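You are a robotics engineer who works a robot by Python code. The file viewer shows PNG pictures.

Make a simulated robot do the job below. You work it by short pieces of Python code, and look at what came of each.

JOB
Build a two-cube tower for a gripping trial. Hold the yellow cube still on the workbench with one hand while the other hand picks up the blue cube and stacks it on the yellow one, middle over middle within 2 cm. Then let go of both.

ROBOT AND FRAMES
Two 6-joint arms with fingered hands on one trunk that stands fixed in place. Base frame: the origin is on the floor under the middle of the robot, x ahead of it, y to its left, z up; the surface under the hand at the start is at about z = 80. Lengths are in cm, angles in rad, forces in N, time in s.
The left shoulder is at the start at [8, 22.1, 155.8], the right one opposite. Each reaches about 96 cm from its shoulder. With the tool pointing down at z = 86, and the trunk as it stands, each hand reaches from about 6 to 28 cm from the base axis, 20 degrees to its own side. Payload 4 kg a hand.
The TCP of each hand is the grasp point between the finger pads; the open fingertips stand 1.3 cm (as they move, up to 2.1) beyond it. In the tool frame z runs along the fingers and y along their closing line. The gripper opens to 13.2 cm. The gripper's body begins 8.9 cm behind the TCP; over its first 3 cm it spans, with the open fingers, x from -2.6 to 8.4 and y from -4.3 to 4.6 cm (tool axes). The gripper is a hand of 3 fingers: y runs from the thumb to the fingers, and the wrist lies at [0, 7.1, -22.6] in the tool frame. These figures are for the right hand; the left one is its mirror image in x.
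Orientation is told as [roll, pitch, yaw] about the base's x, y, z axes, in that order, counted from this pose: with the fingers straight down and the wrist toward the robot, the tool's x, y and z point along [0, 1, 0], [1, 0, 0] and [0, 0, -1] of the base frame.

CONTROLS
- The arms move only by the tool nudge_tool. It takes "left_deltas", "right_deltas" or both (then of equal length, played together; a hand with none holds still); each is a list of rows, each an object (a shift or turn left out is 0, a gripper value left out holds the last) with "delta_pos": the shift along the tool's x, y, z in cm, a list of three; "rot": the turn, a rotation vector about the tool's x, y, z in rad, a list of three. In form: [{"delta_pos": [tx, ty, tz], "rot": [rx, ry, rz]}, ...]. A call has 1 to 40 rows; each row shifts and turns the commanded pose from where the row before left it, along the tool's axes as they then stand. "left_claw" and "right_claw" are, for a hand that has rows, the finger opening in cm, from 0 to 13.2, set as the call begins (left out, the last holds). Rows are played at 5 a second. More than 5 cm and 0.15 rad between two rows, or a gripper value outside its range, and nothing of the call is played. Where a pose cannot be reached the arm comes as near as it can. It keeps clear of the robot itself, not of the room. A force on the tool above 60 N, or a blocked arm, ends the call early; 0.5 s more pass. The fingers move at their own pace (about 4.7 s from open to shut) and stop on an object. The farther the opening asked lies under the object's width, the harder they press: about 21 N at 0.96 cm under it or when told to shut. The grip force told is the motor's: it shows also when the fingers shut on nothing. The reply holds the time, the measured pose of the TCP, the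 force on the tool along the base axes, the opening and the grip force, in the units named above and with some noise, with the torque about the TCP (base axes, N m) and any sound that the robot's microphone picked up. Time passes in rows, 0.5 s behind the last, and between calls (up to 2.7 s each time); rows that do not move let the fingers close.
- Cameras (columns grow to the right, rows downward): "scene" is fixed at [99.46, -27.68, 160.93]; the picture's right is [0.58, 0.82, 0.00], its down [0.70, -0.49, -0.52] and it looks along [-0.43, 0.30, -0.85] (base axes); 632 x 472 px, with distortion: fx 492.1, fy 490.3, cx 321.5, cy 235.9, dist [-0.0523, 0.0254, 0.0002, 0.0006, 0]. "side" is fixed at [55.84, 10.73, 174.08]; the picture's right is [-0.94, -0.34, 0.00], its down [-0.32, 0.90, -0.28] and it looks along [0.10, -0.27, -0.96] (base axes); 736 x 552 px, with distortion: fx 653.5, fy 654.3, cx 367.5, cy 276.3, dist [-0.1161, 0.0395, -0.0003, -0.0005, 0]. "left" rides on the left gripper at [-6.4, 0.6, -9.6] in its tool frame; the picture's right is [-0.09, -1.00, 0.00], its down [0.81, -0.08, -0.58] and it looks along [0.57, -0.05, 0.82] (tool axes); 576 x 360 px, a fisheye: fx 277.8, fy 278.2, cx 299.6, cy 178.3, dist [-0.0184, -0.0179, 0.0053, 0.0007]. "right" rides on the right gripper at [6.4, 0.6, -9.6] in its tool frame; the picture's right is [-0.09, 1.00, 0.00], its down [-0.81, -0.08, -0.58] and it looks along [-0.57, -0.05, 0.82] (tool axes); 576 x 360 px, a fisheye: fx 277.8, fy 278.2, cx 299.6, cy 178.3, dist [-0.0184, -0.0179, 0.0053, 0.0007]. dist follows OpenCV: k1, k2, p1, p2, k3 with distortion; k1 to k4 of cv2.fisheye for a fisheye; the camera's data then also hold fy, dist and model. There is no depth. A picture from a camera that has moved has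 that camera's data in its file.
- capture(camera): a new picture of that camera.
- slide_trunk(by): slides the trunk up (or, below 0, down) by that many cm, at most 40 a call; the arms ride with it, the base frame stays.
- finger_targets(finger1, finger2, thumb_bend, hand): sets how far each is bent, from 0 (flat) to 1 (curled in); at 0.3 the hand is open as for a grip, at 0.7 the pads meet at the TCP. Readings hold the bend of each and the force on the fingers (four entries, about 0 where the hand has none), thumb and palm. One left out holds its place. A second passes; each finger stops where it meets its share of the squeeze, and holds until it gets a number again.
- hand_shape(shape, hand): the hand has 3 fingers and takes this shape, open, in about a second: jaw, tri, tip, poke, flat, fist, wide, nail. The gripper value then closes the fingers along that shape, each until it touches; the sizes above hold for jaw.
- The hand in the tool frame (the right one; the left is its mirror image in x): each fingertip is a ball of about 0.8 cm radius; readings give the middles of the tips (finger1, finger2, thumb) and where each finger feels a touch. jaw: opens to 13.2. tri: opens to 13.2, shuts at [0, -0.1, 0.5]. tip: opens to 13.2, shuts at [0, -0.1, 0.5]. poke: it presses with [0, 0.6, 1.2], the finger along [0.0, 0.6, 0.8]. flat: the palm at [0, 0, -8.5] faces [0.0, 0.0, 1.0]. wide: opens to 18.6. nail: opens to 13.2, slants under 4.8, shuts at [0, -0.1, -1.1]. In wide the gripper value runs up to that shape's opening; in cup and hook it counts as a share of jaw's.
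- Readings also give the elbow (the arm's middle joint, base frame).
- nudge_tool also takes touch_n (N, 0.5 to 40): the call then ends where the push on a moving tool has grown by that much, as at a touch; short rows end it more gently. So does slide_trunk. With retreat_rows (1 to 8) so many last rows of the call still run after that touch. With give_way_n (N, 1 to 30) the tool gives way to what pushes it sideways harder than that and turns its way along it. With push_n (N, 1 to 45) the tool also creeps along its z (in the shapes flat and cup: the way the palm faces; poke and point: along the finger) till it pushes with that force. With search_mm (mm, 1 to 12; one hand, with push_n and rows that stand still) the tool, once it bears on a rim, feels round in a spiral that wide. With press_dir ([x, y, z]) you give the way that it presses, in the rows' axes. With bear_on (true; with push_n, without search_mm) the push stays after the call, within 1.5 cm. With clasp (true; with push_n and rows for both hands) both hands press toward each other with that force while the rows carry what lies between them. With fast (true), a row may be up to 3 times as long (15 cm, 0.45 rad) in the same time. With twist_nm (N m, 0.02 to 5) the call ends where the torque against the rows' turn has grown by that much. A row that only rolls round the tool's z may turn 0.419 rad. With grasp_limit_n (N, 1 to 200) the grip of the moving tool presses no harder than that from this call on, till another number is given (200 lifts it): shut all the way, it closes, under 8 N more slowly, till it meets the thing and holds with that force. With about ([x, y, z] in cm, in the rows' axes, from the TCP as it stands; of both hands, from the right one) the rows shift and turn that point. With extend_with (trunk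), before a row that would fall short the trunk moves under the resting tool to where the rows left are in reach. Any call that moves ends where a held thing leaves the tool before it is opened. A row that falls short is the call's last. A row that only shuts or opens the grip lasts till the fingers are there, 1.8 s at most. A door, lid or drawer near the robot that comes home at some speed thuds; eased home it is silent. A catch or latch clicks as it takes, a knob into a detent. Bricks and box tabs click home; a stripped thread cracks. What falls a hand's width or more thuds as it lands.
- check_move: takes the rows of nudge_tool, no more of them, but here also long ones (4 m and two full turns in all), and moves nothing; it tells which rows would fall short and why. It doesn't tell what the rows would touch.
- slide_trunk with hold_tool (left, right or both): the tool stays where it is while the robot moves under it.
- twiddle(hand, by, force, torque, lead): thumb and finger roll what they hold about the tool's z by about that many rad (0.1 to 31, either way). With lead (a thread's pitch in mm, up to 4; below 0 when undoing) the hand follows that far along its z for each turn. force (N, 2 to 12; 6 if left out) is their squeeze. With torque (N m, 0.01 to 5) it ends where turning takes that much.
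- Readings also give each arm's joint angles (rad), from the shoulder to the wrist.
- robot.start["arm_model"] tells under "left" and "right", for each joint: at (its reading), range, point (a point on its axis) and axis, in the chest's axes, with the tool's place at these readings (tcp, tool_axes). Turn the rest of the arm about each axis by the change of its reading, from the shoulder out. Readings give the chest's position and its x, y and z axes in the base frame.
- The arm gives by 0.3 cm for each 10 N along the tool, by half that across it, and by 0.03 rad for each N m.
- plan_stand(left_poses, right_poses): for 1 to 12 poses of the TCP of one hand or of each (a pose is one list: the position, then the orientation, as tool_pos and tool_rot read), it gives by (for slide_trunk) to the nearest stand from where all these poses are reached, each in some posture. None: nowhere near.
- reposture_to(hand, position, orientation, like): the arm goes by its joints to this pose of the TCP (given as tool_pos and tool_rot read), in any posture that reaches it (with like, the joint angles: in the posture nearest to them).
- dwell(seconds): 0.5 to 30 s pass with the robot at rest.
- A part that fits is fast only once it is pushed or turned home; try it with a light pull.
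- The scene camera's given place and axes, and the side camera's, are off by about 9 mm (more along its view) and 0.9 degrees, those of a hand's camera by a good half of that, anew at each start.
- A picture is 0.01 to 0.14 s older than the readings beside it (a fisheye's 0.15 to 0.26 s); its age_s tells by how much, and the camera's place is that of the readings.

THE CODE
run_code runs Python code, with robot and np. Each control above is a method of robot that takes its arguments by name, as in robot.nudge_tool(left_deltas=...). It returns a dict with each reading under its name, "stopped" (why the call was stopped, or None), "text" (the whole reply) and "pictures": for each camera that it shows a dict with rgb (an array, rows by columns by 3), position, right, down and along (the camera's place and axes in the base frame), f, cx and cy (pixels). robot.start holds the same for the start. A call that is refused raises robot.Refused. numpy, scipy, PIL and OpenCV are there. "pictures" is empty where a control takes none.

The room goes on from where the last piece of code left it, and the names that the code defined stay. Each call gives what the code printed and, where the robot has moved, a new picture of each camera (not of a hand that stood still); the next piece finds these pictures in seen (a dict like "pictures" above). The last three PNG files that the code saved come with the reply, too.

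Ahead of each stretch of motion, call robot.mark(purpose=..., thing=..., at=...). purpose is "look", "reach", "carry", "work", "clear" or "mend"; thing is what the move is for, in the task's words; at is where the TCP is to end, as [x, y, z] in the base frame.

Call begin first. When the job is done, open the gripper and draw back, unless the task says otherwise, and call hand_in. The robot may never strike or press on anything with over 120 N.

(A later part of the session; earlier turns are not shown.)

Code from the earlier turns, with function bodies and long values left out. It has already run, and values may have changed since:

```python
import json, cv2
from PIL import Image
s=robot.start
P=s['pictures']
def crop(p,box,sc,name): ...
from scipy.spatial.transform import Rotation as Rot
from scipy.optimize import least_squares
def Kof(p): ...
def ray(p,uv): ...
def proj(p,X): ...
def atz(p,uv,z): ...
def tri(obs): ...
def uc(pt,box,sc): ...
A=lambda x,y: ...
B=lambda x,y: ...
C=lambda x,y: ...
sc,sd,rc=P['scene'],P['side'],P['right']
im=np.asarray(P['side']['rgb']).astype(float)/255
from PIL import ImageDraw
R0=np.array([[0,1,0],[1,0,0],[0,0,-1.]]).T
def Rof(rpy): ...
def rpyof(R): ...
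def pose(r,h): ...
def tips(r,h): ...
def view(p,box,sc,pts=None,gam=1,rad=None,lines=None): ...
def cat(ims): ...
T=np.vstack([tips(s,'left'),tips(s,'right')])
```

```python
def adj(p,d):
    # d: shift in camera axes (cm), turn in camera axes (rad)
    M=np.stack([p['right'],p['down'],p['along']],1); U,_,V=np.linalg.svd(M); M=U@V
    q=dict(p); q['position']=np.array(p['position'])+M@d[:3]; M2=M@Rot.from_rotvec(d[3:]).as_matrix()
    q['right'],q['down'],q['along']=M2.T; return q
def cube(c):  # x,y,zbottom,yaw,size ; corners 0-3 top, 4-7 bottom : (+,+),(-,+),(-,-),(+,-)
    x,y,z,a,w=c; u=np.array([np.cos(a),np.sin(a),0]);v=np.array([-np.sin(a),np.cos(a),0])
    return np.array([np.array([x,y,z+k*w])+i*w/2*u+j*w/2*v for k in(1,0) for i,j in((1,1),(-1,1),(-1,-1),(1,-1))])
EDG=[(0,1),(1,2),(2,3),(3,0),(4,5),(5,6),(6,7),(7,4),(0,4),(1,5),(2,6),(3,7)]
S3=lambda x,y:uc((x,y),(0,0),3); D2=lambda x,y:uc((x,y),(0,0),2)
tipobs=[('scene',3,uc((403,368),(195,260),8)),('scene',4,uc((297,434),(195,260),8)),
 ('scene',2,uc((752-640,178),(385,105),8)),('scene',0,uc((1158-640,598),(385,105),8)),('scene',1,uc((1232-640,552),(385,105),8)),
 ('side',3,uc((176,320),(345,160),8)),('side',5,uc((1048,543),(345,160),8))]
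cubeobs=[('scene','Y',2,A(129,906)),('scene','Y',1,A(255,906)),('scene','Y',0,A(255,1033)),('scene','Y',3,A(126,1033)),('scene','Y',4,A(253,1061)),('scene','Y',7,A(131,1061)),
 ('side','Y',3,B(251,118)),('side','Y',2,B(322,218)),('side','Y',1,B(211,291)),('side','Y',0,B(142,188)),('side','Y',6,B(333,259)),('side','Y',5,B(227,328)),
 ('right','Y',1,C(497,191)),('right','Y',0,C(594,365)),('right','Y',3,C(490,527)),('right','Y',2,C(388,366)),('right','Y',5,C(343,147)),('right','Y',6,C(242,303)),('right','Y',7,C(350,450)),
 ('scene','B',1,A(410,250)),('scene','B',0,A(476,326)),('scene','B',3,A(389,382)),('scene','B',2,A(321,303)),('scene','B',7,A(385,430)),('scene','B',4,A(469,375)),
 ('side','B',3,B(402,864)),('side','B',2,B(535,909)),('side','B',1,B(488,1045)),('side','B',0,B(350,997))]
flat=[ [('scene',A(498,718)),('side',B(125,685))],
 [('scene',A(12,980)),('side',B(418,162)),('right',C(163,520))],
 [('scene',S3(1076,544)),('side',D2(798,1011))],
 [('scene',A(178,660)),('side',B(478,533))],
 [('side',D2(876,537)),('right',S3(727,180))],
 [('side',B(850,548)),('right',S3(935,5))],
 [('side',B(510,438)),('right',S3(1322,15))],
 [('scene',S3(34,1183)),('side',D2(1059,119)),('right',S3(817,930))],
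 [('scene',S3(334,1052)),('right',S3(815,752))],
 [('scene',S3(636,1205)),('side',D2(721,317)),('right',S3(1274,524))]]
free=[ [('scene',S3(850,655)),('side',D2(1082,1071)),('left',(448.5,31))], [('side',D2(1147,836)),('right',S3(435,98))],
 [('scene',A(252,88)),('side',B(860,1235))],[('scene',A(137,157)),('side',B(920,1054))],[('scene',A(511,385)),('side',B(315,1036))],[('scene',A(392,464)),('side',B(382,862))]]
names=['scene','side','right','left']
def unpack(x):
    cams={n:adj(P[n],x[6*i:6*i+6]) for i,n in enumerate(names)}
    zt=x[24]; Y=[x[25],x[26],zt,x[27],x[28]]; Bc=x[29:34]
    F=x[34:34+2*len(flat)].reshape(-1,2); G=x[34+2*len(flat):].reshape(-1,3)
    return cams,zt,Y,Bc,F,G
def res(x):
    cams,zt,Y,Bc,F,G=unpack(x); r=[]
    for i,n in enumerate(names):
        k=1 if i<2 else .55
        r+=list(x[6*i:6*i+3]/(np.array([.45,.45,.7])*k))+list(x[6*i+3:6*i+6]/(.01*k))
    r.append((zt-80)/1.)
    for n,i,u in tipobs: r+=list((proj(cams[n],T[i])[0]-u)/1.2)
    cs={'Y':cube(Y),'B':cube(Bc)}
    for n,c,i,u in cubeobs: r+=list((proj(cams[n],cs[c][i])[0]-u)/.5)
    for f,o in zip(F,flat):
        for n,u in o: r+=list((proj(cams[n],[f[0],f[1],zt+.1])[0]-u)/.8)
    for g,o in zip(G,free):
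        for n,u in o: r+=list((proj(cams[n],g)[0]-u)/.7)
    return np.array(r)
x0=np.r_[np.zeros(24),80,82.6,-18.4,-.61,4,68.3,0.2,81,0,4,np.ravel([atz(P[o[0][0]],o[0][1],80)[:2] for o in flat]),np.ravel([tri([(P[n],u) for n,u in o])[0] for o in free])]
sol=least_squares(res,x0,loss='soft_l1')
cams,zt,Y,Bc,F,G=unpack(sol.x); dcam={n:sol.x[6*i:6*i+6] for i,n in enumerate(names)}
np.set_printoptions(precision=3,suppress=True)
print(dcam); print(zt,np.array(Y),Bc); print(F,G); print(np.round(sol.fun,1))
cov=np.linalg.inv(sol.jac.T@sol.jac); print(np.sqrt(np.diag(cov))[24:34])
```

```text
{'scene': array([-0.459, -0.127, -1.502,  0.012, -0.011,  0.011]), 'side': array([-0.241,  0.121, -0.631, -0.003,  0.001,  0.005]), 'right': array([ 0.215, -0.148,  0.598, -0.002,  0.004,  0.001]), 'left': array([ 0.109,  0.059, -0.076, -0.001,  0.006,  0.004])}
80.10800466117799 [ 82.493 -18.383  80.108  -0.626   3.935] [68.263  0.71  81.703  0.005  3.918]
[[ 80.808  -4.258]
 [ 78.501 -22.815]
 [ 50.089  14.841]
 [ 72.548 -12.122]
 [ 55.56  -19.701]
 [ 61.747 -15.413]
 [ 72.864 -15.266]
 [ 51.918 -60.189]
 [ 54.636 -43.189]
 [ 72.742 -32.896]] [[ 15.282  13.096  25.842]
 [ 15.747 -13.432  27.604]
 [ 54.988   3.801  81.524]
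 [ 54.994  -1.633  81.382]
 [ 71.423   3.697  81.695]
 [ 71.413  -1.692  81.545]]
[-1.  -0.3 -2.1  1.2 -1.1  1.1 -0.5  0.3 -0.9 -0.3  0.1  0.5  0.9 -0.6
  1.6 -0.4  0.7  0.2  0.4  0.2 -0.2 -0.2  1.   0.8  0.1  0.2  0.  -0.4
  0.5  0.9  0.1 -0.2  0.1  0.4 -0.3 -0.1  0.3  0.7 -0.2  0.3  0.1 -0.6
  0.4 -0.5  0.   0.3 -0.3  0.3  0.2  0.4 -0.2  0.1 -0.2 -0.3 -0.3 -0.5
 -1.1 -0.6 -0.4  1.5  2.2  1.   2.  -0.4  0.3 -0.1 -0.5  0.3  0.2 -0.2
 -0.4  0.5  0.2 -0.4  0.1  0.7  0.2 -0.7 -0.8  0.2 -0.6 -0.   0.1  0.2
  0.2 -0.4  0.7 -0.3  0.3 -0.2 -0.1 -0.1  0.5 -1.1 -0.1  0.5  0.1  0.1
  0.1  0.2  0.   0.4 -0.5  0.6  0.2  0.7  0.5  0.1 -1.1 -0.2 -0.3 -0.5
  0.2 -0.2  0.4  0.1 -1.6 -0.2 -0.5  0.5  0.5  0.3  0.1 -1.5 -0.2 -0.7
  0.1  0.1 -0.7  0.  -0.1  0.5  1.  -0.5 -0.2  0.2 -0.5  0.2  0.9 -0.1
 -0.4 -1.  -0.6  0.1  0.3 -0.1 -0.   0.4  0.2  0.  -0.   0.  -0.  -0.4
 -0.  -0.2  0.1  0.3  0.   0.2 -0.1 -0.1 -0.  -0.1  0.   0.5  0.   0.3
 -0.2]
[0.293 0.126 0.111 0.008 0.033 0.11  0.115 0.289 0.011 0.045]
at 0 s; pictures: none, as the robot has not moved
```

```python
sc2,sd2,rc2=cams['scene'],cams['side'],cams['right']
print('printer base',atz(sd2,D2(436,308),81),atz(sd2,D2(292,622),81))
print('remote',atz(sd2,D2(365,527),81))
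print('STOP',tri([(sc2,S3(1176,1100)),(sd2,D2(180,15))]),'GO',tri([(sc2,S3(1268,1032)),(sd2,D2(152,60))]))
for z in(120,125,130,135): print(z,atz(sc2,S3(930,1310),z),atz(sc2,S3(1896,565),z))
print('iron collar',tri([(sd2,D2(428,82)),(rc2,S3(1698,688))]),'iron end',tri([(sd2,D2(492,75)),(rc2,S3(1683,790))]))
print('knob',tri([(sd2,D2(455,183)),(rc2,S3(1680,570))]))
print('plug',tri([(sd2,D2(445,256)),(rc2,S3(1700,458))]))
print('blue loop',atz(sd2,D2(600,321),80.3),atz(sd2,D2(531,255),80.3),atz(sc2,S3(790,1320),80.3))
print('wire top',tri([(sc2,S3(458,1003)),(rc2,S3(880,688))]),tri([(sc2,S3(420,1050)),(rc2,S3(935,755))]))
AM=s['arm_model']
def fk(h,q,chest):
    m=AM[h]; R=np.eye(3); t=np.zeros(3); pts=[]; Rs=[]
    for i in range(7):
        p=np.array(m['point'][i]); pts.append(R@p+t)
        Ri=Rot.from_rotvec(np.array(m['axis'][i])*(q[i]-m['at'][i])).as_matrix()
        t=t+R@(p-Ri@p); R=R@Ri; Rs.append(R)
    Ca=np.array(s['chest axes']).T
    return Ca@(R@np.array(m['tcp'])+t)+chest, Ca@R@np.array(m['tool_axes']).T, np.array(pts)@Ca.T+chest
def ik(h,p,R,chest,q0):
    m=AM[h]; idx=[0,1,3,4,5,6]; rg=np.array(m['range'])[idx]
    def f(x):
        q=np.zeros(7);q[idx]=x; a,b,_=fk(h,q,chest)
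        return np.r_[a-p,30*Rot.from_matrix(b@R.T).as_rotvec()]
    so=least_squares(f,np.clip(np.array(q0)[idx],rg[:,0]+1e-3,rg[:,1]-1e-3),bounds=(rg[:,0],rg[:,1]))
    q=np.zeros(7);q[idx]=so.x; return q,np.linalg.norm(so.fun)
def side_R(h,az,e):
    az,e=np.radians([az,e]); z=np.array([np.cos(az)*np.cos(e),np.sin(az)*np.cos(e),-np.sin(e)])
    y=np.array([-np.sin(az),np.cos(az),0])*(1 if h=='left' else -1)
    return np.stack([np.cross(y,z),y,z],1)
ch0=np.array(s['chest position'])
print(fk('left',s['left_joint angles'],ch0)[:2])
for dz in(-35,-40,-45,-50):
    ch=ch0+[0,0,dz]; print('trunk',dz)
    for h,c,az,e in[('right',[82.5,-18.4,82.1],54,25),('right',[82.5,-18.4,82.1],54,32),('left',[68.3,.7,83.6],0,40),('left',[82.5,-18.4,86.3],-36,40),('left',[82.5,-18.4,86.3],-36,45)]:
        R=side_R(h,az,e); p=np.array(c)-1.1*R[:,2]
        q,er=ik(h,p,R,ch,[0,1,0,.6,0,-1,0]); pts=fk(h,q,ch)[2]
        print(' ',h,az,e,q.round(2),round(er,2),'elb',pts[3].round(0),'wr',pts[5].round(0))
```

```text
printer base [ 94.307 -25.789  81.   ] [94.395  1.452 81.   ]
remote [92.175 -7.169 81.   ]
STOP (array([ 93.337, -18.083, 125.924]), [0.04, 0.04]) GO (array([ 93.308, -15.232, 126.186]), [0.08, 0.08])
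120 [ 92.884 -25.547 120.   ] [ 92.427  17.31  120.   ]
125 [ 93.696 -25.889 125.   ] [ 93.293  11.899 125.   ]
130 [ 94.508 -26.232 130.   ] [ 94.159   6.488 130.   ]
135 [ 95.32  -26.575 135.   ] [ 95.024   1.077 135.   ]
iron collar (array([101.358, -42.439,  85.539]), [0.07, 0.07]) iron end (array([ 93.889, -41.332,  91.365]), [0.2, 0.2])
knob (array([ 96.502, -35.676,  83.125]), [0.06, 0.06])
plug (array([ 94.769, -29.551,  82.704]), [0.01, 0.01])
blue loop [ 81.671 -29.298  80.3  ] [ 89.141 -32.983  80.3  ] [ 82.6  -29.11  80.3 ]
wire top (array([ 58.31 , -35.47 ,  84.209]), [0.02, 0.02]) (array([ 59.924, -38.322,  84.843]), [0.01, 0.01])
(array([59.78 , 21.99 , 94.427]), array([[ 0.   ,  1.   ,  0.003],
       [ 1.   ,  0.   ,  0.   ],
       [ 0.   ,  0.003, -1.   ]]))
trunk -35
  right 54 25 [ 0.25  1.08  0.    0.21  1.13 -1.76 -0.1 ] 2.71 elb [ 42. -31. 106.] wr [ 73. -39.  93.]
  right 54 32 [ 0.24  1.11  0.    0.21  1.05 -1.76 -0.01] 2.35 elb [ 42. -30. 108.] wr [ 74. -38.  96.]
  left 0 40 [-0.33  0.24  0.    1.84  0.48 -1.13  1.58] 0.0 elb [20. 18. 85.] wr [50.  8. 99.]
  left -36 40 [-0.36  1.02  0.    0.57  1.   -1.18  0.76] 0.0 elb [ 40.  10. 105.] wr [ 72.  -2. 102.]
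  left -36 45 [-0.36  1.14  0.    0.37  0.97 -1.18  0.77] 0.0 elb [ 41.   9. 109.] wr [ 73.  -3. 103.]
trunk -40
  right 54 25 [ 0.26  1.14  0.    0.21  1.15 -1.82 -0.05] 1.31 elb [ 43. -31. 104.] wr [ 74. -39.  93.]
  right 54 32 [ 0.24  1.18  0.    0.21  1.07 -1.82  0.05] 1.08 elb [ 43. -31. 105.] wr [ 75. -38.  95.]
  left 0 40 [-0.33  0.3   0.    1.91  0.46 -1.26  1.65] 0.0 elb [22. 17. 81.] wr [50.  8. 99.]
  left -36 40 [-0.36  1.02  0.    0.72  0.95 -1.26  0.89] 0.0 elb [40. 10. 99.] wr [ 72.  -2. 102.]
  left -36 45 [-0.36  1.11  0.    0.59  0.92 -1.28  0.93] 0.0 elb [ 41.   9. 102.] wr [ 73.  -3. 103.]
trunk -45
  right 54 25 [ 0.26  1.21  0.    0.21  1.17 -1.87  0.02] 0.16 elb [ 43. -31. 101.] wr [ 75. -40.  92.]
  right 54 32 [ 0.24  1.24  0.    0.21  1.09 -1.87  0.11] 0.07 elb [ 44. -31. 102.] wr [ 76. -39.  95.]
  left 0 40 [-0.33  0.38  0.    1.97  0.44 -1.37  1.71] 0.0 elb [25. 16. 77.] wr [50.  8. 99.]
  left -36 40 [-0.36  1.05  0.    0.81  0.93 -1.33  0.99] 0.0 elb [40. 10. 95.] wr [ 72.  -2. 102.]
  left -36 45 [-0.36  1.13  0.    0.69  0.89 -1.36  1.03] 0.0 elb [41.  9. 98.] wr [ 73.  -3. 103.]
trunk -50
  right 54 25 [ 0.26  1.12  0.    0.53  1.25 -1.95  0.25] 0.0 elb [ 42. -31.  93.] wr [ 76. -40.  92.]
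  right 54 32 [ 0.24  1.16  0.    0.52  1.16 -1.97  0.33] 0.0 elb [ 43. -31.  94.] wr [ 76. -39.  95.]
  left 0 40 [-0.33  0.47  0.    2.01  0.44 -1.49  1.76] 0.0 elb [27. 15. 74.] wr [50.  8. 99.]
  left -36 40 [-0.36  1.1   0.    0.85  0.91 -1.39  1.07] 0.0 elb [41. 10. 92.] wr [ 72.  -2. 102.]
  left -36 45 [-0.36  1.18  0.    0.73  0.88 -1.42  1.1 ] 0.0 elb [42.  9. 95.] wr [ 73.  -3. 103.]
at 0 s; pictures: none, as the robot has not moved
```

```python
pR,RR=pose(s,'right')
for nm,u,xx in[('f1 k1',S3(1545,622),2.25),('f1 k2',S3(1468,440),2.1),('th k1',S3(325,778),1.1),('th k2',S3(405,605),.9)]:
    o,d=ray(rc,u); o=RR.T@(o-pR); d=RR.T@d; print(nm,o+d*(xx-o[0])/d[0])
def seg(a,b,r0,r1,n=10): return np.c_[np.linspace(a,b,n),np.linspace(r0,r1,n)]
def handmodel(h,p,R,gap):
    yt=gap/2+.8; S={}
    for nm,x,sg in(('f1',1.2,1),('f2',-1.2,1),('th',0,-1)):
        k=[x,sg*(yt*.55+2.3),-3.8]
        S[nm]=np.vstack([seg([x,sg*yt,1.1],k,.85,1.2),seg(k,[x,sg*3.2,-8.5],1.2,1.3)])
    S['palm']=np.vstack([seg([0,-1.9,-11.2],[0,1.9,-11.2],2.9,2.9),seg([0,0,-13],[0,7.1,-22.6],3.8,4.5)])
    S['wrist']=np.array([[0,7.1,-22.6,7.]])
    S['cam']=np.vstack([seg([2.5,.6,-11],[7,.6,-10.6],.8,.8),[[7,.6,-10.5,1.8]]])
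    for k in S:
        a=S[k].copy()
        if h=='left': a[:,0]*=-1
        a[:,:3]=a[:,:3]@R.T+p; S[k]=a
    return S
def clear(S1,S2,n=3):
    o=[]
    for a in S1:
        for b in S2:
            D=np.linalg.norm(S1[a][:,None,:3]-S2[b][None,:,:3],axis=2)-S1[a][:,None,3]-S2[b][None,:,3]; o.append((round(D.min(),1),a,b))
    return sorted(o)[:n]
for eR in(22,26,30):
  for eL in(35,40,45):
    R1=side_R('right',50,eR); p1=np.array([82.5,-18.4,82.25])-1.3*R1[:,2]
    R2=side_R('left',-36,eL); p2=np.array([82.5,-18.4,86.2])-.9*R2[:,2]
    print(eR,eL,clear(handmodel('right',p1,R1,4),handmodel('left',p2,R2,4),2),clear(handmodel('right',p1,R1,7),handmodel('left',p2,R2,7),2))
for dz in(-40,-43,-46):
    ch=ch0+[0,0,dz]
    for az in(48,50,52):
        R=side_R('right',az,26); p=np.array([82.5,-18.4,82.25])-1.3*R[:,2]
        o=[]
        for back in(0,6):
            q,er=ik('right',p-back*R[:,2],R,ch,[0,1,0,.6,0,-1,0]); o+=[q.round(2),round(er,2)]
        print(dz,az,*o)
R1=side_R('right',50,26); p1=np.array([82.5,-18.4,82.25])-1.3*R1[:,2]
R2=side_R('left',-36,40); p2=np.array([82.5,-18.4,86.2])-.9*R2[:,2]
R3=side_R('left',0,40); p3=np.array([68.3,.7,83.6])-.9*R3[:,2]
PZ=lambda p,R:[float(v) for v in np.r_[p,rpyof(R)]]
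print(robot.plan_stand(left_poses=[PZ(p3,R3),PZ(p2,R2),PZ(p2+[0,0,3],R2)],right_poses=[PZ(p1,R1),PZ(p1-6*R1[:,2],R1),PZ(p1,R1)]))
```

```text
f1 k1 [ 2.25   5.668 -5.595]
f1 k2 [ 2.1    6.958 -2.25 ]
th k1 [ 1.1   -6.009 -5.549]
th k2 [ 0.9   -6.596 -2.4  ]
22 35 [(np.float64(1.5), 'f1', 'th'), (np.float64(1.9), 'th', 'th')] [(np.float64(1.7), 'th', 'th'), (np.float64(1.9), 'f1', 'th')]
22 40 [(np.float64(1.5), 'f1', 'th'), (np.float64(2.1), 'th', 'th')] [(np.float64(1.9), 'f1', 'th'), (np.float64(1.9), 'th', 'th')]
22 45 [(np.float64(1.5), 'f1', 'th'), (np.float64(2.3), 'th', 'th')] [(np.float64(1.9), 'f1', 'th'), (np.float64(2.2), 'th', 'th')]
26 35 [(np.float64(1.4), 'f1', 'th'), (np.float64(1.5), 'th', 'th')] [(np.float64(1.2), 'th', 'th'), (np.float64(1.8), 'f1', 'th')]
26 40 [(np.float64(1.4), 'f1', 'th'), (np.float64(1.8), 'th', 'th')] [(np.float64(1.5), 'th', 'th'), (np.float64(1.8), 'f1', 'th')]
26 45 [(np.float64(1.5), 'f1', 'th'), (np.float64(2.0), 'th', 'th')] [(np.float64(1.7), 'th', 'th'), (np.float64(1.8), 'f1', 'th')]
30 35 [(np.float64(1.1), 'th', 'th'), (np.float64(1.4), 'f1', 'th')] [(np.float64(0.8), 'th', 'th'), (np.float64(1.8), 'f1', 'th')]
30 40 [(np.float64(1.4), 'f1', 'th'), (np.float64(1.4), 'th', 'th')] [(np.float64(1.0), 'th', 'th'), (np.float64(1.8), 'f1', 'th')]
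30 45 [(np.float64(1.4), 'f1', 'th'), (np.float64(1.6), 'th', 'th')] [(np.float64(1.3), 'th', 'th'), (np.float64(1.8), 'f1', 'th')]
-40 48 [ 0.25  1.    0.    0.5   1.2  -1.8   0.15] 0.0 [ 0.33  0.85  0.    0.86  1.26 -1.94  0.33] 0.0
-40 50 [ 0.25  1.12  0.    0.27  1.17 -1.79  0.02] 0.0 [ 0.33  0.9   0.    0.78  1.24 -1.97  0.28] 0.0
-40 52 [ 0.26  1.15  0.    0.21  1.15 -1.8  -0.02] 0.57 [ 0.33  0.95  0.    0.68  1.22 -1.98  0.21] 0.0
-43 48 [ 0.25  0.97  0.    0.64  1.23 -1.84  0.26] 0.0 [ 0.33  0.86  0.    0.93  1.29 -1.97  0.41] 0.0
-43 50 [ 0.25  1.03  0.    0.53  1.21 -1.86  0.19] 0.0 [ 0.33  0.9   0.    0.86  1.28 -1.99  0.36] 0.0
-43 52 [ 0.26  1.12  0.    0.35  1.18 -1.86  0.09] 0.0 [ 0.33  0.95  0.    0.77  1.26 -2.01  0.31] 0.16
-46 48 [ 0.25  0.97  0.    0.74  1.25 -1.87  0.35] 0.0 [ 0.33  0.88  0.    0.99  1.32 -1.99  0.49] 0.0
-46 50 [ 0.25  1.02  0.    0.65  1.24 -1.89  0.29] 0.0 [ 0.33  0.92  0.    0.92  1.31 -2.01  0.44] 0.12
-46 52 [ 0.26  1.07  0.    0.54  1.22 -1.91  0.22] 0.0 [ 0.33  0.95  0.    0.84  1.3  -2.01  0.39] 0.87
{'stopped': None, 'text': 'by: None', 'by': None, 'pictures': {}}
at 0 s; pictures: scene, side
```

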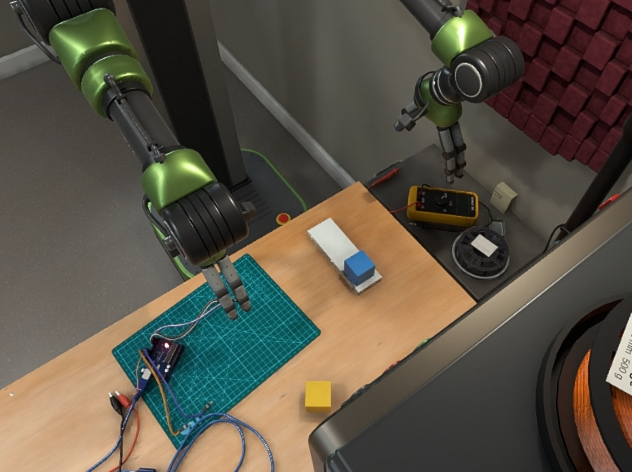

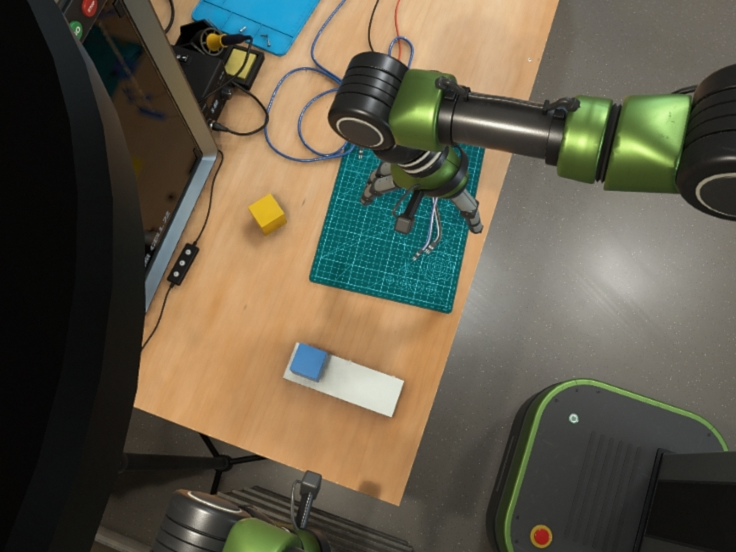

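```python
print('pick',robot.plan_stand(left_poses=[PZ(p3,R3)])['by'])
for e in(30,35,40,45):
    R=side_R('left',-36,e); p=np.array([82.5,-18.4,86.2])-.9*R[:,2]
    print('place',e,robot.plan_stand(left_poses=[PZ(p,R)])['by'])
for az in(40,44,48,50,54):
    for e in(18,26):
        R=side_R('right',az,e); p=np.array([82.5,-18.4,82.25])-1.3*R[:,2]
        print('hold',az,e,robot.plan_stand(right_poses=[PZ(p,R)])['by'],robot.plan_stand(right_poses=[PZ(p-5*R[:,2],R)])['by'],robot.plan_stand(right_poses=[PZ(p,R),PZ(p-5*R[:,2],R)])['by'])
R=side_R('right',54,40)@np.diag([-1,-1,1]); p=np.array([82.5,-18.4,82.25])-1.3*R[:,2]
print('cam below',robot.plan_stand(right_poses=[PZ(p,R)])['by'],ik('right',p,R,ch0+[0,0,-35],[0,1,0,.6,0,-1,-1]))
```

```text
pick -20.0
place 30 -50.0
place 35 -50.0
place 40 None
place 45 None
hold 40 18 -60.0 -60.0 -60.0
hold 40 26 -60.0 -60.0 -60.0
hold 44 18 -60.0 -60.0 -60.0
hold 44 26 -60.0 -60.0 -60.0
hold 48 18 -60.0 -60.0 -60.0
hold 48 26 -60.0 -50.0 None
hold 50 18 -60.0 -60.0 -60.0
hold 50 26 -60.0 -50.0 None
hold 54 18 None None None
hold 54 26 None None None
cam below -50.0 (array([ 0.118,  0.603,  0.   ,  1.238,  0.275, -0.816, -2.371]), np.float64(1.0536703691395684e-11))
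at 0 s; pictures: scene, side
```

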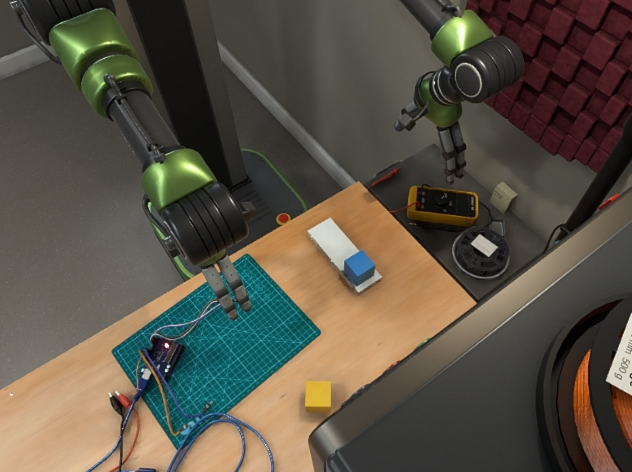

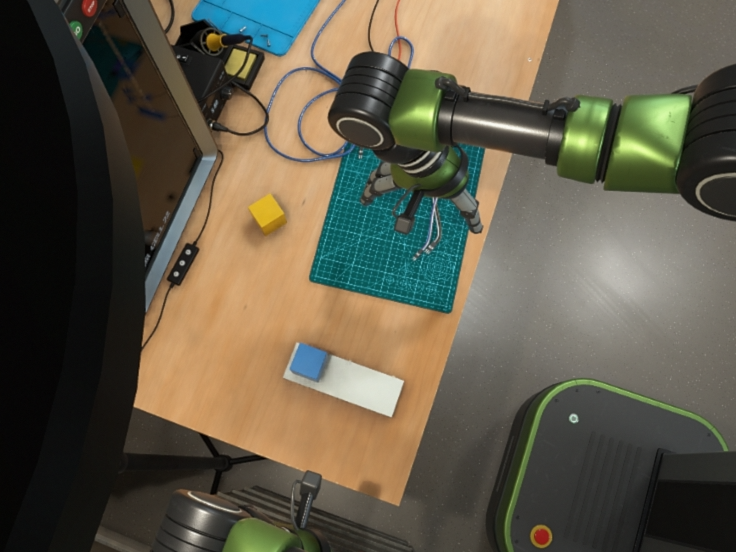

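```python
from scipy.spatial.transform import Slerp
def rows_from(poses):
    out=[]
    for (pa,Ra),(pb,Rb) in zip(poses[:-1],poses[1:]):
        out.append({'delta_pos':[float(v) for v in Ra.T@(pb-pa)],'rot':[float(v) for v in Rot.from_matrix(Ra.T@Rb).as_rotvec()]})
    return out
def line(a,b,n,ease=False):
    t=np.linspace(0,1,n+1)
    if ease: t=t*t*(3-2*t)
    Rs=Slerp([0,1],Rot.from_matrix([a[1],b[1]]))(t).as_matrix()
    return [(a[0]+(b[0]-a[0])*k,R) for k,R in zip(t,Rs)]
def track(h,poses,ch,q,pr=True):
    out=[]
    for i,(p,R) in enumerate(poses):
        q,er=ik(h,p,R,ch,q); pts=fk(h,q,ch)[2]; out.append(q)
        if pr: print(i,p.round(1),q.round(2),round(er,2),'elb',pts[3].round(0),'wr',pts[5].round(0))
    return out
L0=pose(s,'left');Rr0=pose(s,'right')
pl=line(L0,(p3-10*R3[:,2],R3),12)+line((p3-10*R3[:,2],R3),(p3+2*R3[:,2],R3),12)[1:]
track('left',pl,ch0,s['left_joint angles'])
print(robot.check_move(left_deltas=rows_from(pl))['text'])
pr_=line(Rr0,(p1,R1),20)
track('right',pr_,ch0,s['right_joint angles'])
print(robot.check_move(right_deltas=rows_from(pr_))['text'])
print(robot.check_move(left_deltas=rows_from(line(L0,(p2,R2),20)))['text'])
```

```text
0 [60.1 22.  94.2] [ 0.    0.71  0.    0.58  0.   -1.99 -0.  ] 0.0 elb [ 35.  22. 130.] wr [ 67.  22. 117.]
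1 [60.1 20.3 93.9] [ 0.01  0.63  0.    0.73  0.13 -1.99  0.11] 0.0 elb [ 33.  22. 128.] wr [ 66.  22. 117.]
2 [60.1 18.5 93.6] [ 0.01  0.55  0.    0.85  0.25 -1.97  0.22] 0.0 elb [ 31.  22. 126.] wr [ 64.  22. 117.]
3 [60.1 16.7 93.3] [ 0.01  0.48  0.    0.96  0.37 -1.91  0.33] 0.0 elb [ 29.  22. 124.] wr [ 62.  22. 116.]
4 [60.1 14.9 93. ] [ 0.    0.41  0.    1.05  0.47 -1.83  0.43] 0.0 elb [ 26.  22. 123.] wr [ 60.  22. 116.]
5 [60.  13.2 92.7] [-0.01  0.34  0.    1.14  0.56 -1.73  0.52] 0.0 elb [ 24.  22. 122.] wr [ 58.  21. 115.]
6 [60.  11.4 92.4] [-0.03  0.28  0.    1.2   0.63 -1.6   0.6 ] 0.0 elb [ 22.  22. 121.] wr [ 56.  20. 114.]
7 [60.   9.6 92.1] [-0.06  0.21  0.    1.25  0.7  -1.46  0.68] 0.0 elb [ 20.  21. 120.] wr [ 53.  19. 113.]
8 [60.   7.8 91.8] [-0.1   0.16  0.    1.29  0.76 -1.3   0.74] 0.0 elb [ 18.  21. 119.] wr [ 51.  18. 111.]
9 [60.   6.  91.5] [-0.16  0.11  0.    1.31  0.81 -1.11  0.79] 0.0 elb [ 16.  21. 119.] wr [ 49.  16. 110.]
10 [60.   4.3 91.2] [-0.22  0.07  0.    1.3   0.86 -0.91  0.84] 0.0 elb [ 14.  21. 119.] wr [ 46.  13. 108.]
11 [60.   2.5 90.9] [-0.3   0.05  0.    1.28  0.92 -0.69  0.88] 0.0 elb [ 14.  20. 119.] wr [ 44.  11. 107.]
12 [60.   0.7 90.6] [-0.39  0.05  0.    1.23  0.99 -0.46  0.9 ] 0.0 elb [ 13.  20. 119.] wr [ 43.   8. 105.]
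13 [60.7  0.7 90. ] [-0.38  0.08  0.    1.17  1.04 -0.45  0.84] 0.0 elb [ 14.  19. 119.] wr [ 43.   8. 104.]
14 [61.5  0.7 89.3] [-0.38  0.11  0.    1.11  1.09 -0.45  0.78] 0.0 elb [ 15.  19. 119.] wr [ 44.   8. 104.]
15 [62.2  0.7 88.7] [-0.37  0.14  0.    1.05  1.15 -0.44  0.71] 0.0 elb [ 17.  19. 119.] wr [ 45.   8. 103.]
16 [63.   0.7 88. ] [-0.36  0.18  0.    0.99  1.22 -0.43  0.63] 0.0 elb [ 18.  18. 120.] wr [ 46.   8. 103.]
17 [63.8  0.7 87.4] [-0.35  0.21  0.    0.91  1.3  -0.43  0.55] 0.0 elb [ 19.  18. 120.] wr [ 46.   8. 102.]
18 [64.5  0.7 86.7] [-0.35  0.26  0.    0.83  1.38 -0.42  0.45] 0.0 elb [ 20.  17. 121.] wr [ 47.   8. 101.]
19 [65.3  0.7 86.1] [-0.34  0.3   0.    0.74  1.48 -0.42  0.34] 0.0 elb [ 22.  17. 121.] wr [ 48.   8. 101.]
20 [66.1  0.7 85.5] [-0.34  0.36  0.    0.62  1.6  -0.43  0.2 ] 0.0 elb [ 24.  16. 122.] wr [ 49.   8. 100.]
21 [66.8  0.7 84.8] [-0.33  0.44  0.    0.47  1.77 -0.44  0.01] 0.0 elb [ 26.  16. 123.] wr [50.  8. 99.]
22 [67.6  0.7 84.2] [-0.33  0.56  0.    0.21  2.01 -0.48 -0.26] 0.37 elb [ 30.  15. 126.] wr [50.  8. 99.]
23 [68.4  0.7 83.5] [-0.32  0.57  0.    0.21  1.99 -0.48 -0.24] 1.3 elb [ 30.  15. 126.] wr [50.  8. 99.]
24 [69.1  0.7 82.9] [-0.32  0.57  0.    0.21  1.97 -0.48 -0.22] 2.24 elb [ 30.  15. 126.] wr [51.  8. 99.]
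left hand would fall short: row 23, 24 (row 23: the arm is stretched; short by 1.2 cm and 0.0 rad; the last pose is in reach with the trunk moved by -10.0 cm; with extend_with the robot looks for a place from which the rows are in reach)
left fingertips at the last pose, as now bent (base frame): [[70.0, 8.1, 83.6], [68.5, 8.2, 81.8], [69.2, -6.7, 82.8]]
0 [ 60.  -22.2  94.3] [ 0.   0.7  0.   0.6 -0.  -2.  -0. ] 0.0 elb [ 35. -22. 130.] wr [ 67. -22. 117.]
1 [ 61.1 -22.1  93.7] [ 0.02  0.77  0.    0.46  0.05 -1.91 -0.01] 0.0 elb [ 37. -23. 132.] wr [ 68. -23. 116.]
2 [ 62.2 -21.9  93.1] [ 0.04  0.88  0.    0.21  0.1  -1.75 -0.03] 0.23 elb [ 39. -24. 135.] wr [ 68. -25. 116.]
3 [ 63.3 -21.8  92.6] [ 0.06  0.88  0.    0.21  0.15 -1.72 -0.05] 0.92 elb [ 39. -24. 135.] wr [ 68. -26. 116.]
4 [ 64.4 -21.7  92. ] [ 0.08  0.87  0.    0.21  0.2  -1.69 -0.07] 1.64 elb [ 39. -25. 135.] wr [ 68. -27. 115.]
5 [ 65.5 -21.5  91.4] [ 0.1   0.87  0.    0.21  0.25 -1.66 -0.09] 2.39 elb [ 39. -25. 134.] wr [ 67. -28. 115.]
6 [ 66.5 -21.4  90.8] [ 0.12  0.86  0.    0.21  0.3  -1.63 -0.1 ] 3.17 elb [ 39. -26. 134.] wr [ 67. -29. 115.]
7 [ 67.6 -21.2  90.3] [ 0.13  0.85  0.    0.21  0.36 -1.6  -0.12] 3.99 elb [ 39. -26. 134.] wr [ 66. -30. 114.]
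8 [ 68.7 -21.1  89.7] [ 0.14  0.84  0.    0.21  0.41 -1.56 -0.14] 4.83 elb [ 38. -27. 134.] wr [ 66. -31. 113.]
9 [ 69.8 -20.9  89.1] [ 0.16  0.83  0.    0.21  0.46 -1.54 -0.16] 5.71 elb [ 38. -27. 133.] wr [ 65. -31. 113.]
10 [ 70.9 -20.8  88.5] [ 0.17  0.82  0.    0.21  0.52 -1.51 -0.17] 6.62 elb [ 38. -27. 133.] wr [ 65. -32. 112.]
11 [ 72.  -20.6  88. ] [ 0.18  0.81  0.    0.21  0.57 -1.48 -0.19] 7.56 elb [ 37. -27. 133.] wr [ 64. -32. 112.]
12 [ 73.1 -20.5  87.4] [ 0.19  0.8   0.    0.21  0.63 -1.45 -0.21] 8.54 elb [ 37. -28. 132.] wr [ 64. -33. 111.]
13 [ 74.1 -20.3  86.8] [ 0.19  0.79  0.    0.21  0.69 -1.43 -0.22] 9.54 elb [ 37. -28. 132.] wr [ 63. -33. 110.]
14 [ 75.2 -20.2  86.3] [ 0.2   0.78  0.    0.21  0.75 -1.4  -0.24] 10.57 elb [ 37. -28. 132.] wr [ 63. -33. 110.]
15 [ 76.3 -20.   85.7] [ 0.2   0.77  0.    0.21  0.8  -1.38 -0.25] 11.63 elb [ 36. -28. 131.] wr [ 62. -33. 109.]
16 [ 77.4 -19.9  85.1] [ 0.2   0.76  0.    0.21  0.86 -1.35 -0.27] 12.72 elb [ 36. -28. 131.] wr [ 61. -33. 109.]
17 [ 78.5 -19.7  84.5] [ 0.21  0.74  0.    0.21  0.92 -1.33 -0.28] 13.83 elb [ 36. -28. 131.] wr [ 61. -33. 108.]
18 [ 79.6 -19.6  84. ] [ 0.21  0.73  0.    0.21  0.98 -1.31 -0.29] 14.97 elb [ 35. -28. 131.] wr [ 60. -33. 107.]
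19 [ 80.7 -19.4  83.4] [ 0.2   0.72  0.    0.21  1.04 -1.29 -0.31] 16.13 elb [ 35. -28. 130.] wr [ 60. -33. 107.]
20 [ 81.7 -19.3  82.8] [ 0.2   0.71  0.    0.21  1.1  -1.27 -0.32] 17.31 elb [ 35. -28. 130.] wr [ 59. -33. 106.]
right hand would fall short: row 3, 4, 5, 6, 7, 8, 9, 10, 11, 12, 13, 14, 15, 16, 17, 18, 19, 20 (row 3: the arm is stretched; short by 1.4 cm and 0.07 rad; the last pose is in reach with the trunk moved by -40.0 cm; with extend_with the robot looks for a place from which the rows are in reach)
right fingertips at the last pose, as now bent (base frame): [[87.9, -23.1, 83.8], [87.2, -23.9, 81.7], [76.1, -14.0, 82.8]]
left hand would fall short: row 3, 4, 5, 6, 7, 8, 9, 10, 11, 12, 13, 14, 15, 16, 17, 18, 19, 20 (row 3: the arm is stretched; short by 1.1 cm and 0.035 rad; the last pose is in reach with the trunk moved by -35.0 cm; with extend_with the robot looks for a place from which the rows are in reach)
left fingertips at the last pose, as now bent (base frame): [[86.9, -12.6, 87.5], [85.7, -11.7, 85.7], [77.5, -24.2, 86.7]]
at 0 s; pictures: scene, side
```

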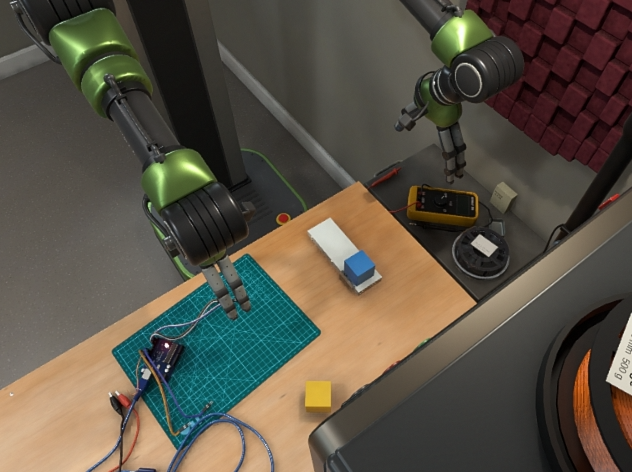

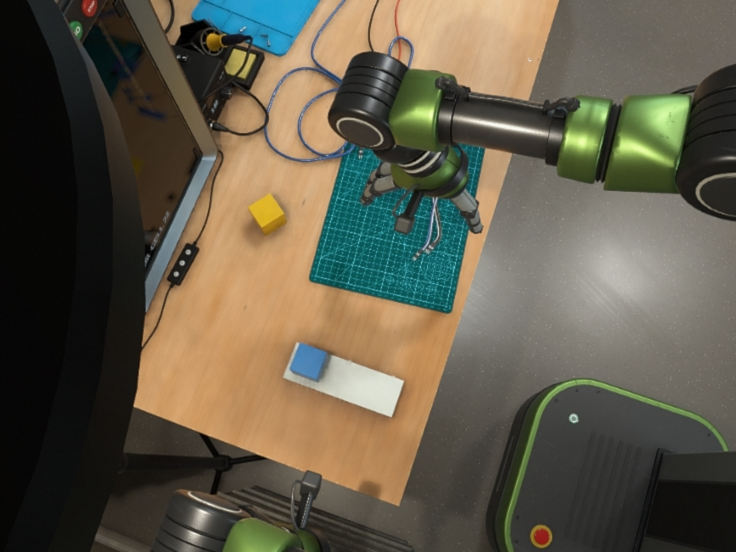

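```python
RpreR=side_R('right',25,30); ppreR=np.array([70,-24.5,95.])
ppreL=np.array([59.5,0.7,94.6])
pl=line(L0,(ppreL,R3),20,True); pr_=line(Rr0,(ppreR,RpreR),20,True)
ql=track('left',pl[::2],ch0,s['left_joint angles'])[-1]; qr=track('right',pr_[::2],ch0,s['right_joint angles'])[-1]
rl,rr=rows_from(pl),rows_from(pr_)
print(max(np.linalg.norm(r['rot']) for r in rl+rr))
print(robot.check_move(left_deltas=rl,right_deltas=rr)['text'])
for dz in(-10,-20,-30,-40):
    ql=track('left',[pl[-1]],ch0+[0,0,dz],ql)[-1]; qr=track('right',[pr_[-1]],ch0+[0,0,dz],qr)[-1]
ch=ch0+[0,0,-44]
track('right',line((ppreR-[0,0,4],RpreR),(p1-5*R1[:,2],R1),6)+[(p1,R1)],ch,qr)
track('left',line((ppreL-[0,0,4],R3),(p3,R3),3)+line((p3+[0,0,5],R3),(p2+[0,0,2.5],R2),5)+[(p2,R2)],ch,ql)
print('cabinet',tri([(sc2,S3(1452,735)),(cams['left'],(204,128.5))]),tri([(sc2,S3(1207,502)),(cams['left'],(390,145))]))
```

```text
0 [60.1 22.  94.2] [ 0.    0.71  0.    0.58  0.   -1.99 -0.  ] 0.0 elb [ 35.  22. 130.] wr [ 67.  22. 117.]
1 [60.1 21.5 94.2] [ 0.    0.68  0.    0.64  0.04 -2.    0.04] 0.0 elb [ 35.  22. 129.] wr [ 67.  22. 117.]
2 [60.  19.8 94.2] [ 0.01  0.6   0.    0.79  0.16 -2.01  0.14] 0.02 elb [ 32.  22. 127.] wr [ 65.  22. 117.]
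3 [60.  17.4 94.3] [ 0.01  0.5   0.    0.96  0.33 -1.97  0.3 ] 0.0 elb [ 29.  22. 125.] wr [ 63.  22. 117.]
4 [59.9 14.5 94.3] [-0.    0.38  0.    1.14  0.5  -1.85  0.48] 0.0 elb [ 26.  22. 122.] wr [ 59.  22. 117.]
5 [59.8 11.4 94.4] [-0.03  0.26  0.    1.28  0.64 -1.66  0.64] 0.0 elb [ 21.  22. 121.] wr [ 55.  20. 116.]
6 [59.7  8.2 94.5] [-0.09  0.15  0.    1.39  0.73 -1.39  0.78] 0.0 elb [ 17.  21. 119.] wr [ 51.  18. 114.]
7 [59.6  5.3 94.5] [-0.18  0.06  0.    1.44  0.79 -1.1   0.9 ] 0.0 elb [ 14.  21. 119.] wr [ 47.  15. 112.]
8 [59.6  2.9 94.6] [-0.28  0.02  0.    1.44  0.81 -0.82  1.  ] 0.0 elb [ 12.  21. 118.] wr [ 45.  11. 111.]
9 [59.5  1.3 94.6] [-0.36  0.    0.    1.42  0.81 -0.62  1.08] 0.0 elb [ 12.  21. 118.] wr [ 43.   9. 110.]
10 [59.5  0.7 94.6] [-0.39  0.    0.    1.41  0.8  -0.54  1.12] 0.0 elb [ 12.  21. 118.] wr [ 42.   8. 109.]
0 [ 60.  -22.2  94.3] [ 0.   0.7  0.   0.6 -0.  -2.  -0. ] 0.0 elb [ 35. -22. 130.] wr [ 67. -22. 117.]
1 [ 60.3 -22.3  94.3] [ 0.02  0.69  0.    0.62  0.03 -1.99  0.01] 0.0 elb [ 35. -23. 129.] wr [ 67. -23. 117.]
2 [ 61.1 -22.5  94.4] [ 0.05  0.67  0.    0.67  0.12 -1.98  0.03] 0.0 elb [ 34. -24. 129.] wr [ 67. -25. 117.]
3 [ 62.2 -22.7  94.4] [ 0.11  0.64  0.    0.73  0.25 -1.94  0.06] 0.0 elb [ 33. -25. 128.] wr [ 66. -28. 117.]
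4 [ 63.5 -23.   94.5] [ 0.17  0.6   0.    0.77  0.41 -1.87  0.09] 0.0 elb [ 32. -26. 127.] wr [ 64. -32. 116.]
5 [ 65.  -23.4  94.6] [ 0.23  0.56  0.    0.8   0.58 -1.78  0.1 ] 0.0 elb [ 31. -27. 126.] wr [ 62. -35. 115.]
6 [ 66.5 -23.7  94.7] [ 0.28  0.53  0.    0.79  0.75 -1.67  0.1 ] 0.0 elb [ 29. -28. 125.] wr [ 60. -37. 113.]
7 [ 67.8 -24.   94.8] [ 0.32  0.5   0.    0.76  0.92 -1.56  0.07] 0.0 elb [ 28. -29. 125.] wr [ 58. -39. 111.]
8 [ 69.  -24.3  94.9] [ 0.34  0.49  0.    0.71  1.07 -1.47  0.02] 0.0 elb [ 28. -29. 125.] wr [ 57. -39. 108.]
9 [ 69.7 -24.4  95. ] [ 0.34  0.49  0.    0.66  1.18 -1.41 -0.03] 0.0 elb [ 28. -29. 125.] wr [ 56. -39. 107.]
10 [ 70.  -24.5  95. ] [ 0.35  0.49  0.    0.63  1.22 -1.39 -0.06] 0.0 elb [ 28. -29. 125.] wr [ 55. -39. 106.]
0.13080654019889462
every row is in reach
left fingertips at the last pose, as now bent (base frame): [[60.4, 8.1, 95.3], [58.8, 8.1, 93.5], [59.5, -6.8, 94.5]]
right fingertips at the last pose, as now bent (base frame): [[73.9, -30.6, 95.9], [72.8, -31.1, 93.8], [67.0, -17.4, 94.9]]
0 [59.5  0.7 94.6] [-0.39 -0.03  0.    1.74  0.55 -0.77  1.42] 0.0 elb [ 10.  21. 108.] wr [ 42.   8. 109.]
0 [ 70.  -24.5  95. ] [ 0.35  0.34  0.    1.18  1.18 -1.53  0.32] 0.0 elb [ 23. -28. 112.] wr [ 55. -39. 106.]
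0 [59.5  0.7 94.6] [-0.39  0.01  0.    1.98  0.44 -1.03  1.6 ] 0.0 elb [12. 20. 98.] wr [ 42.   8. 109.]
0 [ 70.  -24.5  95. ] [ 0.35  0.34  0.    1.47  1.18 -1.65  0.59] 0.0 elb [ 23. -28. 102.] wr [ 55. -39. 106.]
0 [59.5  0.7 94.6] [-0.39  0.14  0.    2.16  0.39 -1.31  1.73] 0.0 elb [16. 19. 89.] wr [ 42.   8. 109.]
0 [ 70.  -24.5  95. ] [ 0.35  0.41  0.    1.67  1.21 -1.74  0.84] 0.0 elb [ 25. -28.  93.] wr [ 55. -39. 106.]
0 [59.5  0.7 94.6] [-0.39  0.34  0.    2.26  0.38 -1.59  1.85] 0.0 elb [23. 16. 82.] wr [ 42.   8. 109.]
0 [ 70.  -24.5  95. ] [ 0.35  0.54  0.    1.78  1.26 -1.82  1.07] 0.0 elb [ 29. -30.  86.] wr [ 55. -39. 106.]
0 [ 70.  -24.5  91. ] [ 0.35  0.54  0.    1.78  1.26 -1.82  1.07] 0.0 elb [ 29. -30.  82.] wr [ 55. -39. 102.]
1 [ 71.5 -24.2  90. ] [ 0.34  0.58  0.    1.67  1.29 -1.84  0.98] 0.0 elb [ 30. -30.  83.] wr [ 58. -40. 101.]
2 [ 73.  -23.9  89. ] [ 0.34  0.63  0.    1.54  1.32 -1.87  0.88] 0.0 elb [ 32. -31.  84.] wr [ 60. -41. 100.]
3 [ 74.4 -23.6  88. ] [ 0.34  0.68  0.    1.41  1.33 -1.9   0.77] 0.0 elb [ 33. -31.  85.] wr [ 63. -41.  99.]
4 [ 75.9 -23.3  87. ] [ 0.33  0.74  0.    1.25  1.33 -1.93  0.66] 0.0 elb [ 35. -31.  87.] wr [ 66. -42.  97.]
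5 [ 77.4 -23.   86. ] [ 0.32  0.82  0.    1.07  1.31 -1.96  0.53] 0.0 elb [ 37. -32.  89.] wr [ 68. -42.  96.]
6 [ 78.9 -22.7  85. ] [ 0.32  0.92  0.    0.84  1.28 -1.98  0.37] 0.0 elb [ 39. -32.  92.] wr [ 71. -43.  95.]
7 [ 81.7 -19.3  82.8] [ 0.25  1.02  0.    0.58  1.22 -1.87  0.23] 0.0 elb [ 41. -31.  95.] wr [ 74. -39.  93.]
0 [59.5  0.7 90.6] [-0.39  0.34  0.    2.26  0.38 -1.59  1.85] 0.0 elb [23. 16. 78.] wr [ 42.   8. 105.]
1 [62.2  0.7 88.5] [-0.37  0.34  0.    2.16  0.4  -1.5   1.8 ] 0.0 elb [23. 16. 78.] wr [ 45.   8. 103.]
2 [64.9  0.7 86.3] [-0.35  0.35  0.    2.06  0.42 -1.42  1.74] 0.0 elb [23. 16. 78.] wr [ 48.   8. 101.]
3 [67.6  0.7 84.2] [-0.32  0.37  0.    1.95  0.45 -1.35  1.69] 0.0 elb [24. 17. 78.] wr [50.  8. 99.]
4 [67.6  0.7 89.2] [-0.32  0.45  0.    2.    0.44 -1.46  1.75] 0.0 elb [27. 16. 80.] wr [ 50.   8. 104.]
5 [70.5 -3.  89.2] [-0.33  0.54  0.    1.84  0.54 -1.44  1.65] 0.0 elb [29. 15. 82.] wr [ 54.   6. 104.]
6 [73.3 -6.8 89.2] [-0.34  0.63  0.    1.67  0.64 -1.42  1.53] 0.0 elb [32. 14. 84.] wr [ 58.   4. 104.]
7 [ 76.2 -10.5  89.2] [-0.34  0.74  0.    1.46  0.74 -1.4   1.39] 0.0 elb [35. 13. 87.] wr [ 63.   2. 104.]
8 [ 79.1 -14.3  89.3] [-0.35  0.88  0.    1.19  0.83 -1.38  1.23] 0.0 elb [37. 11. 91.] wr [ 67.   0. 104.]
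9 [ 81.9 -18.   89.3] [-0.36  1.07  0.    0.81  0.92 -1.34  1.01] 0.0 elb [41. 10. 97.] wr [ 72.  -2. 104.]
10 [ 81.9 -18.   86.8] [-0.36  1.05  0.    0.78  0.93 -1.31  0.96] 0.0 elb [40. 10. 96.] wr [ 72.  -2. 101.]
cabinet (array([73.245, 33.949, 66.237]), [0.08, 0.08]) (array([41.679, 37.04 , 61.011]), [0.09, 0.09])
at 0 s; pictures: scene, side
```

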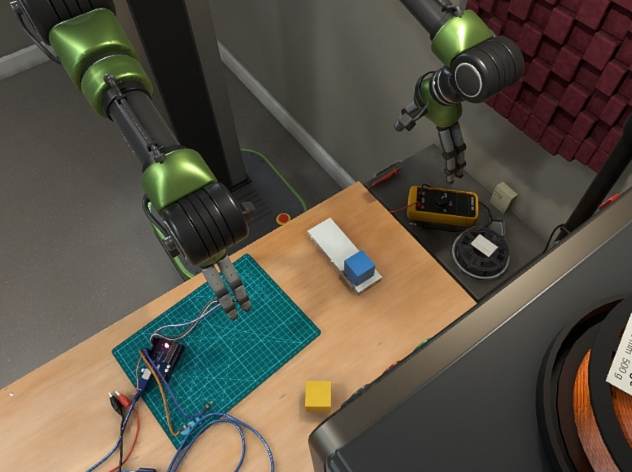

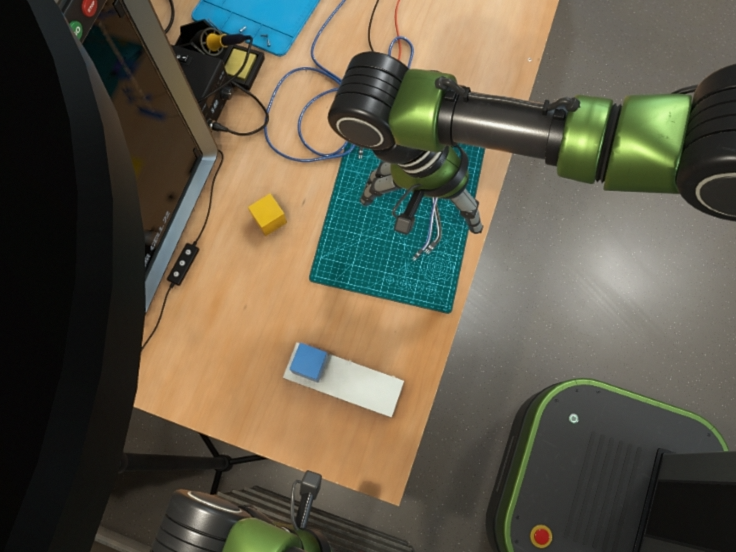

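```python
robot.mark(purpose="reach",thing="yellow cube (right hand) and blue cube (left hand)",at=[float(v) for v in ppreR])
r=robot.nudge_tool(left_deltas=rl,right_deltas=rr,left_claw=7.5,right_claw=7.5)
print(r['text']); r1=r; P1=r['pictures']; print(P1.keys())
```

```text
time_s: 5.2
left_tool_pos: [59.3, 0.86, 94.83]
left_tool_rot: [-0.874, 0.002, 1.568]
left_force: [0.7, 0.2, 0.2]
left_torque: [0.0, -0.01, 0.02]
left_finger_gap: 7.64
left_grip_force: 0.1
left_shape: jaw
left_bend: [0.47, 0.47, 0.46]
left_finger forces: [0.0, 0.0, 0.0, 0.0, 0.1, 0.0]
left_fingertips: [[-1.16, 4.58, 0.59], [1.35, 4.56, 0.55], [-0.02, -4.55, 0.39]]
left_joint angles: [-0.396, -0.014, 0.0, 1.433, 0.791, -0.545, 1.129]
left_elbow: [10.97, 20.83, 118.32]
right_tool_pos: [69.79, -24.36, 95.02]
right_tool_rot: [1.043, 0.001, -1.134]
right_force: [0.5, -0.2, 1.1]
right_torque: [0.02, -0.02, 0.03]
right_finger_gap: 7.53
right_grip_force: 0.1
right_shape: jaw
right_bend: [0.47, 0.47, 0.47]
right_finger forces: [0.0, 0.1, 0.1, 0.0, 0.0, 0.1]
right_fingertips: [[1.24, 4.67, 0.51], [-1.24, 4.58, 0.45], [0.02, -4.55, 0.33]]
right_joint angles: [0.346, 0.461, 0.0, 0.691, 1.215, -1.398, -0.026]
right_elbow: [27.1, -28.93, 123.95]
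left joints allow a turn about the tool's z of: [5.411, -0.524]
right joints allow a turn about the tool's z of: [2.269, -3.142]
trunk travel left (down, up): [-81.1, 2.9]
chest position: [0.37, -0.02, 155.85]
chest axes: [[1.0, 0.0, -0.0023], [0.0, 1.0, 0.0007], [0.0023, -0.0007, 1.0]]
dict_keys([])
at 5 s; pictures: scene, right, left, side
```

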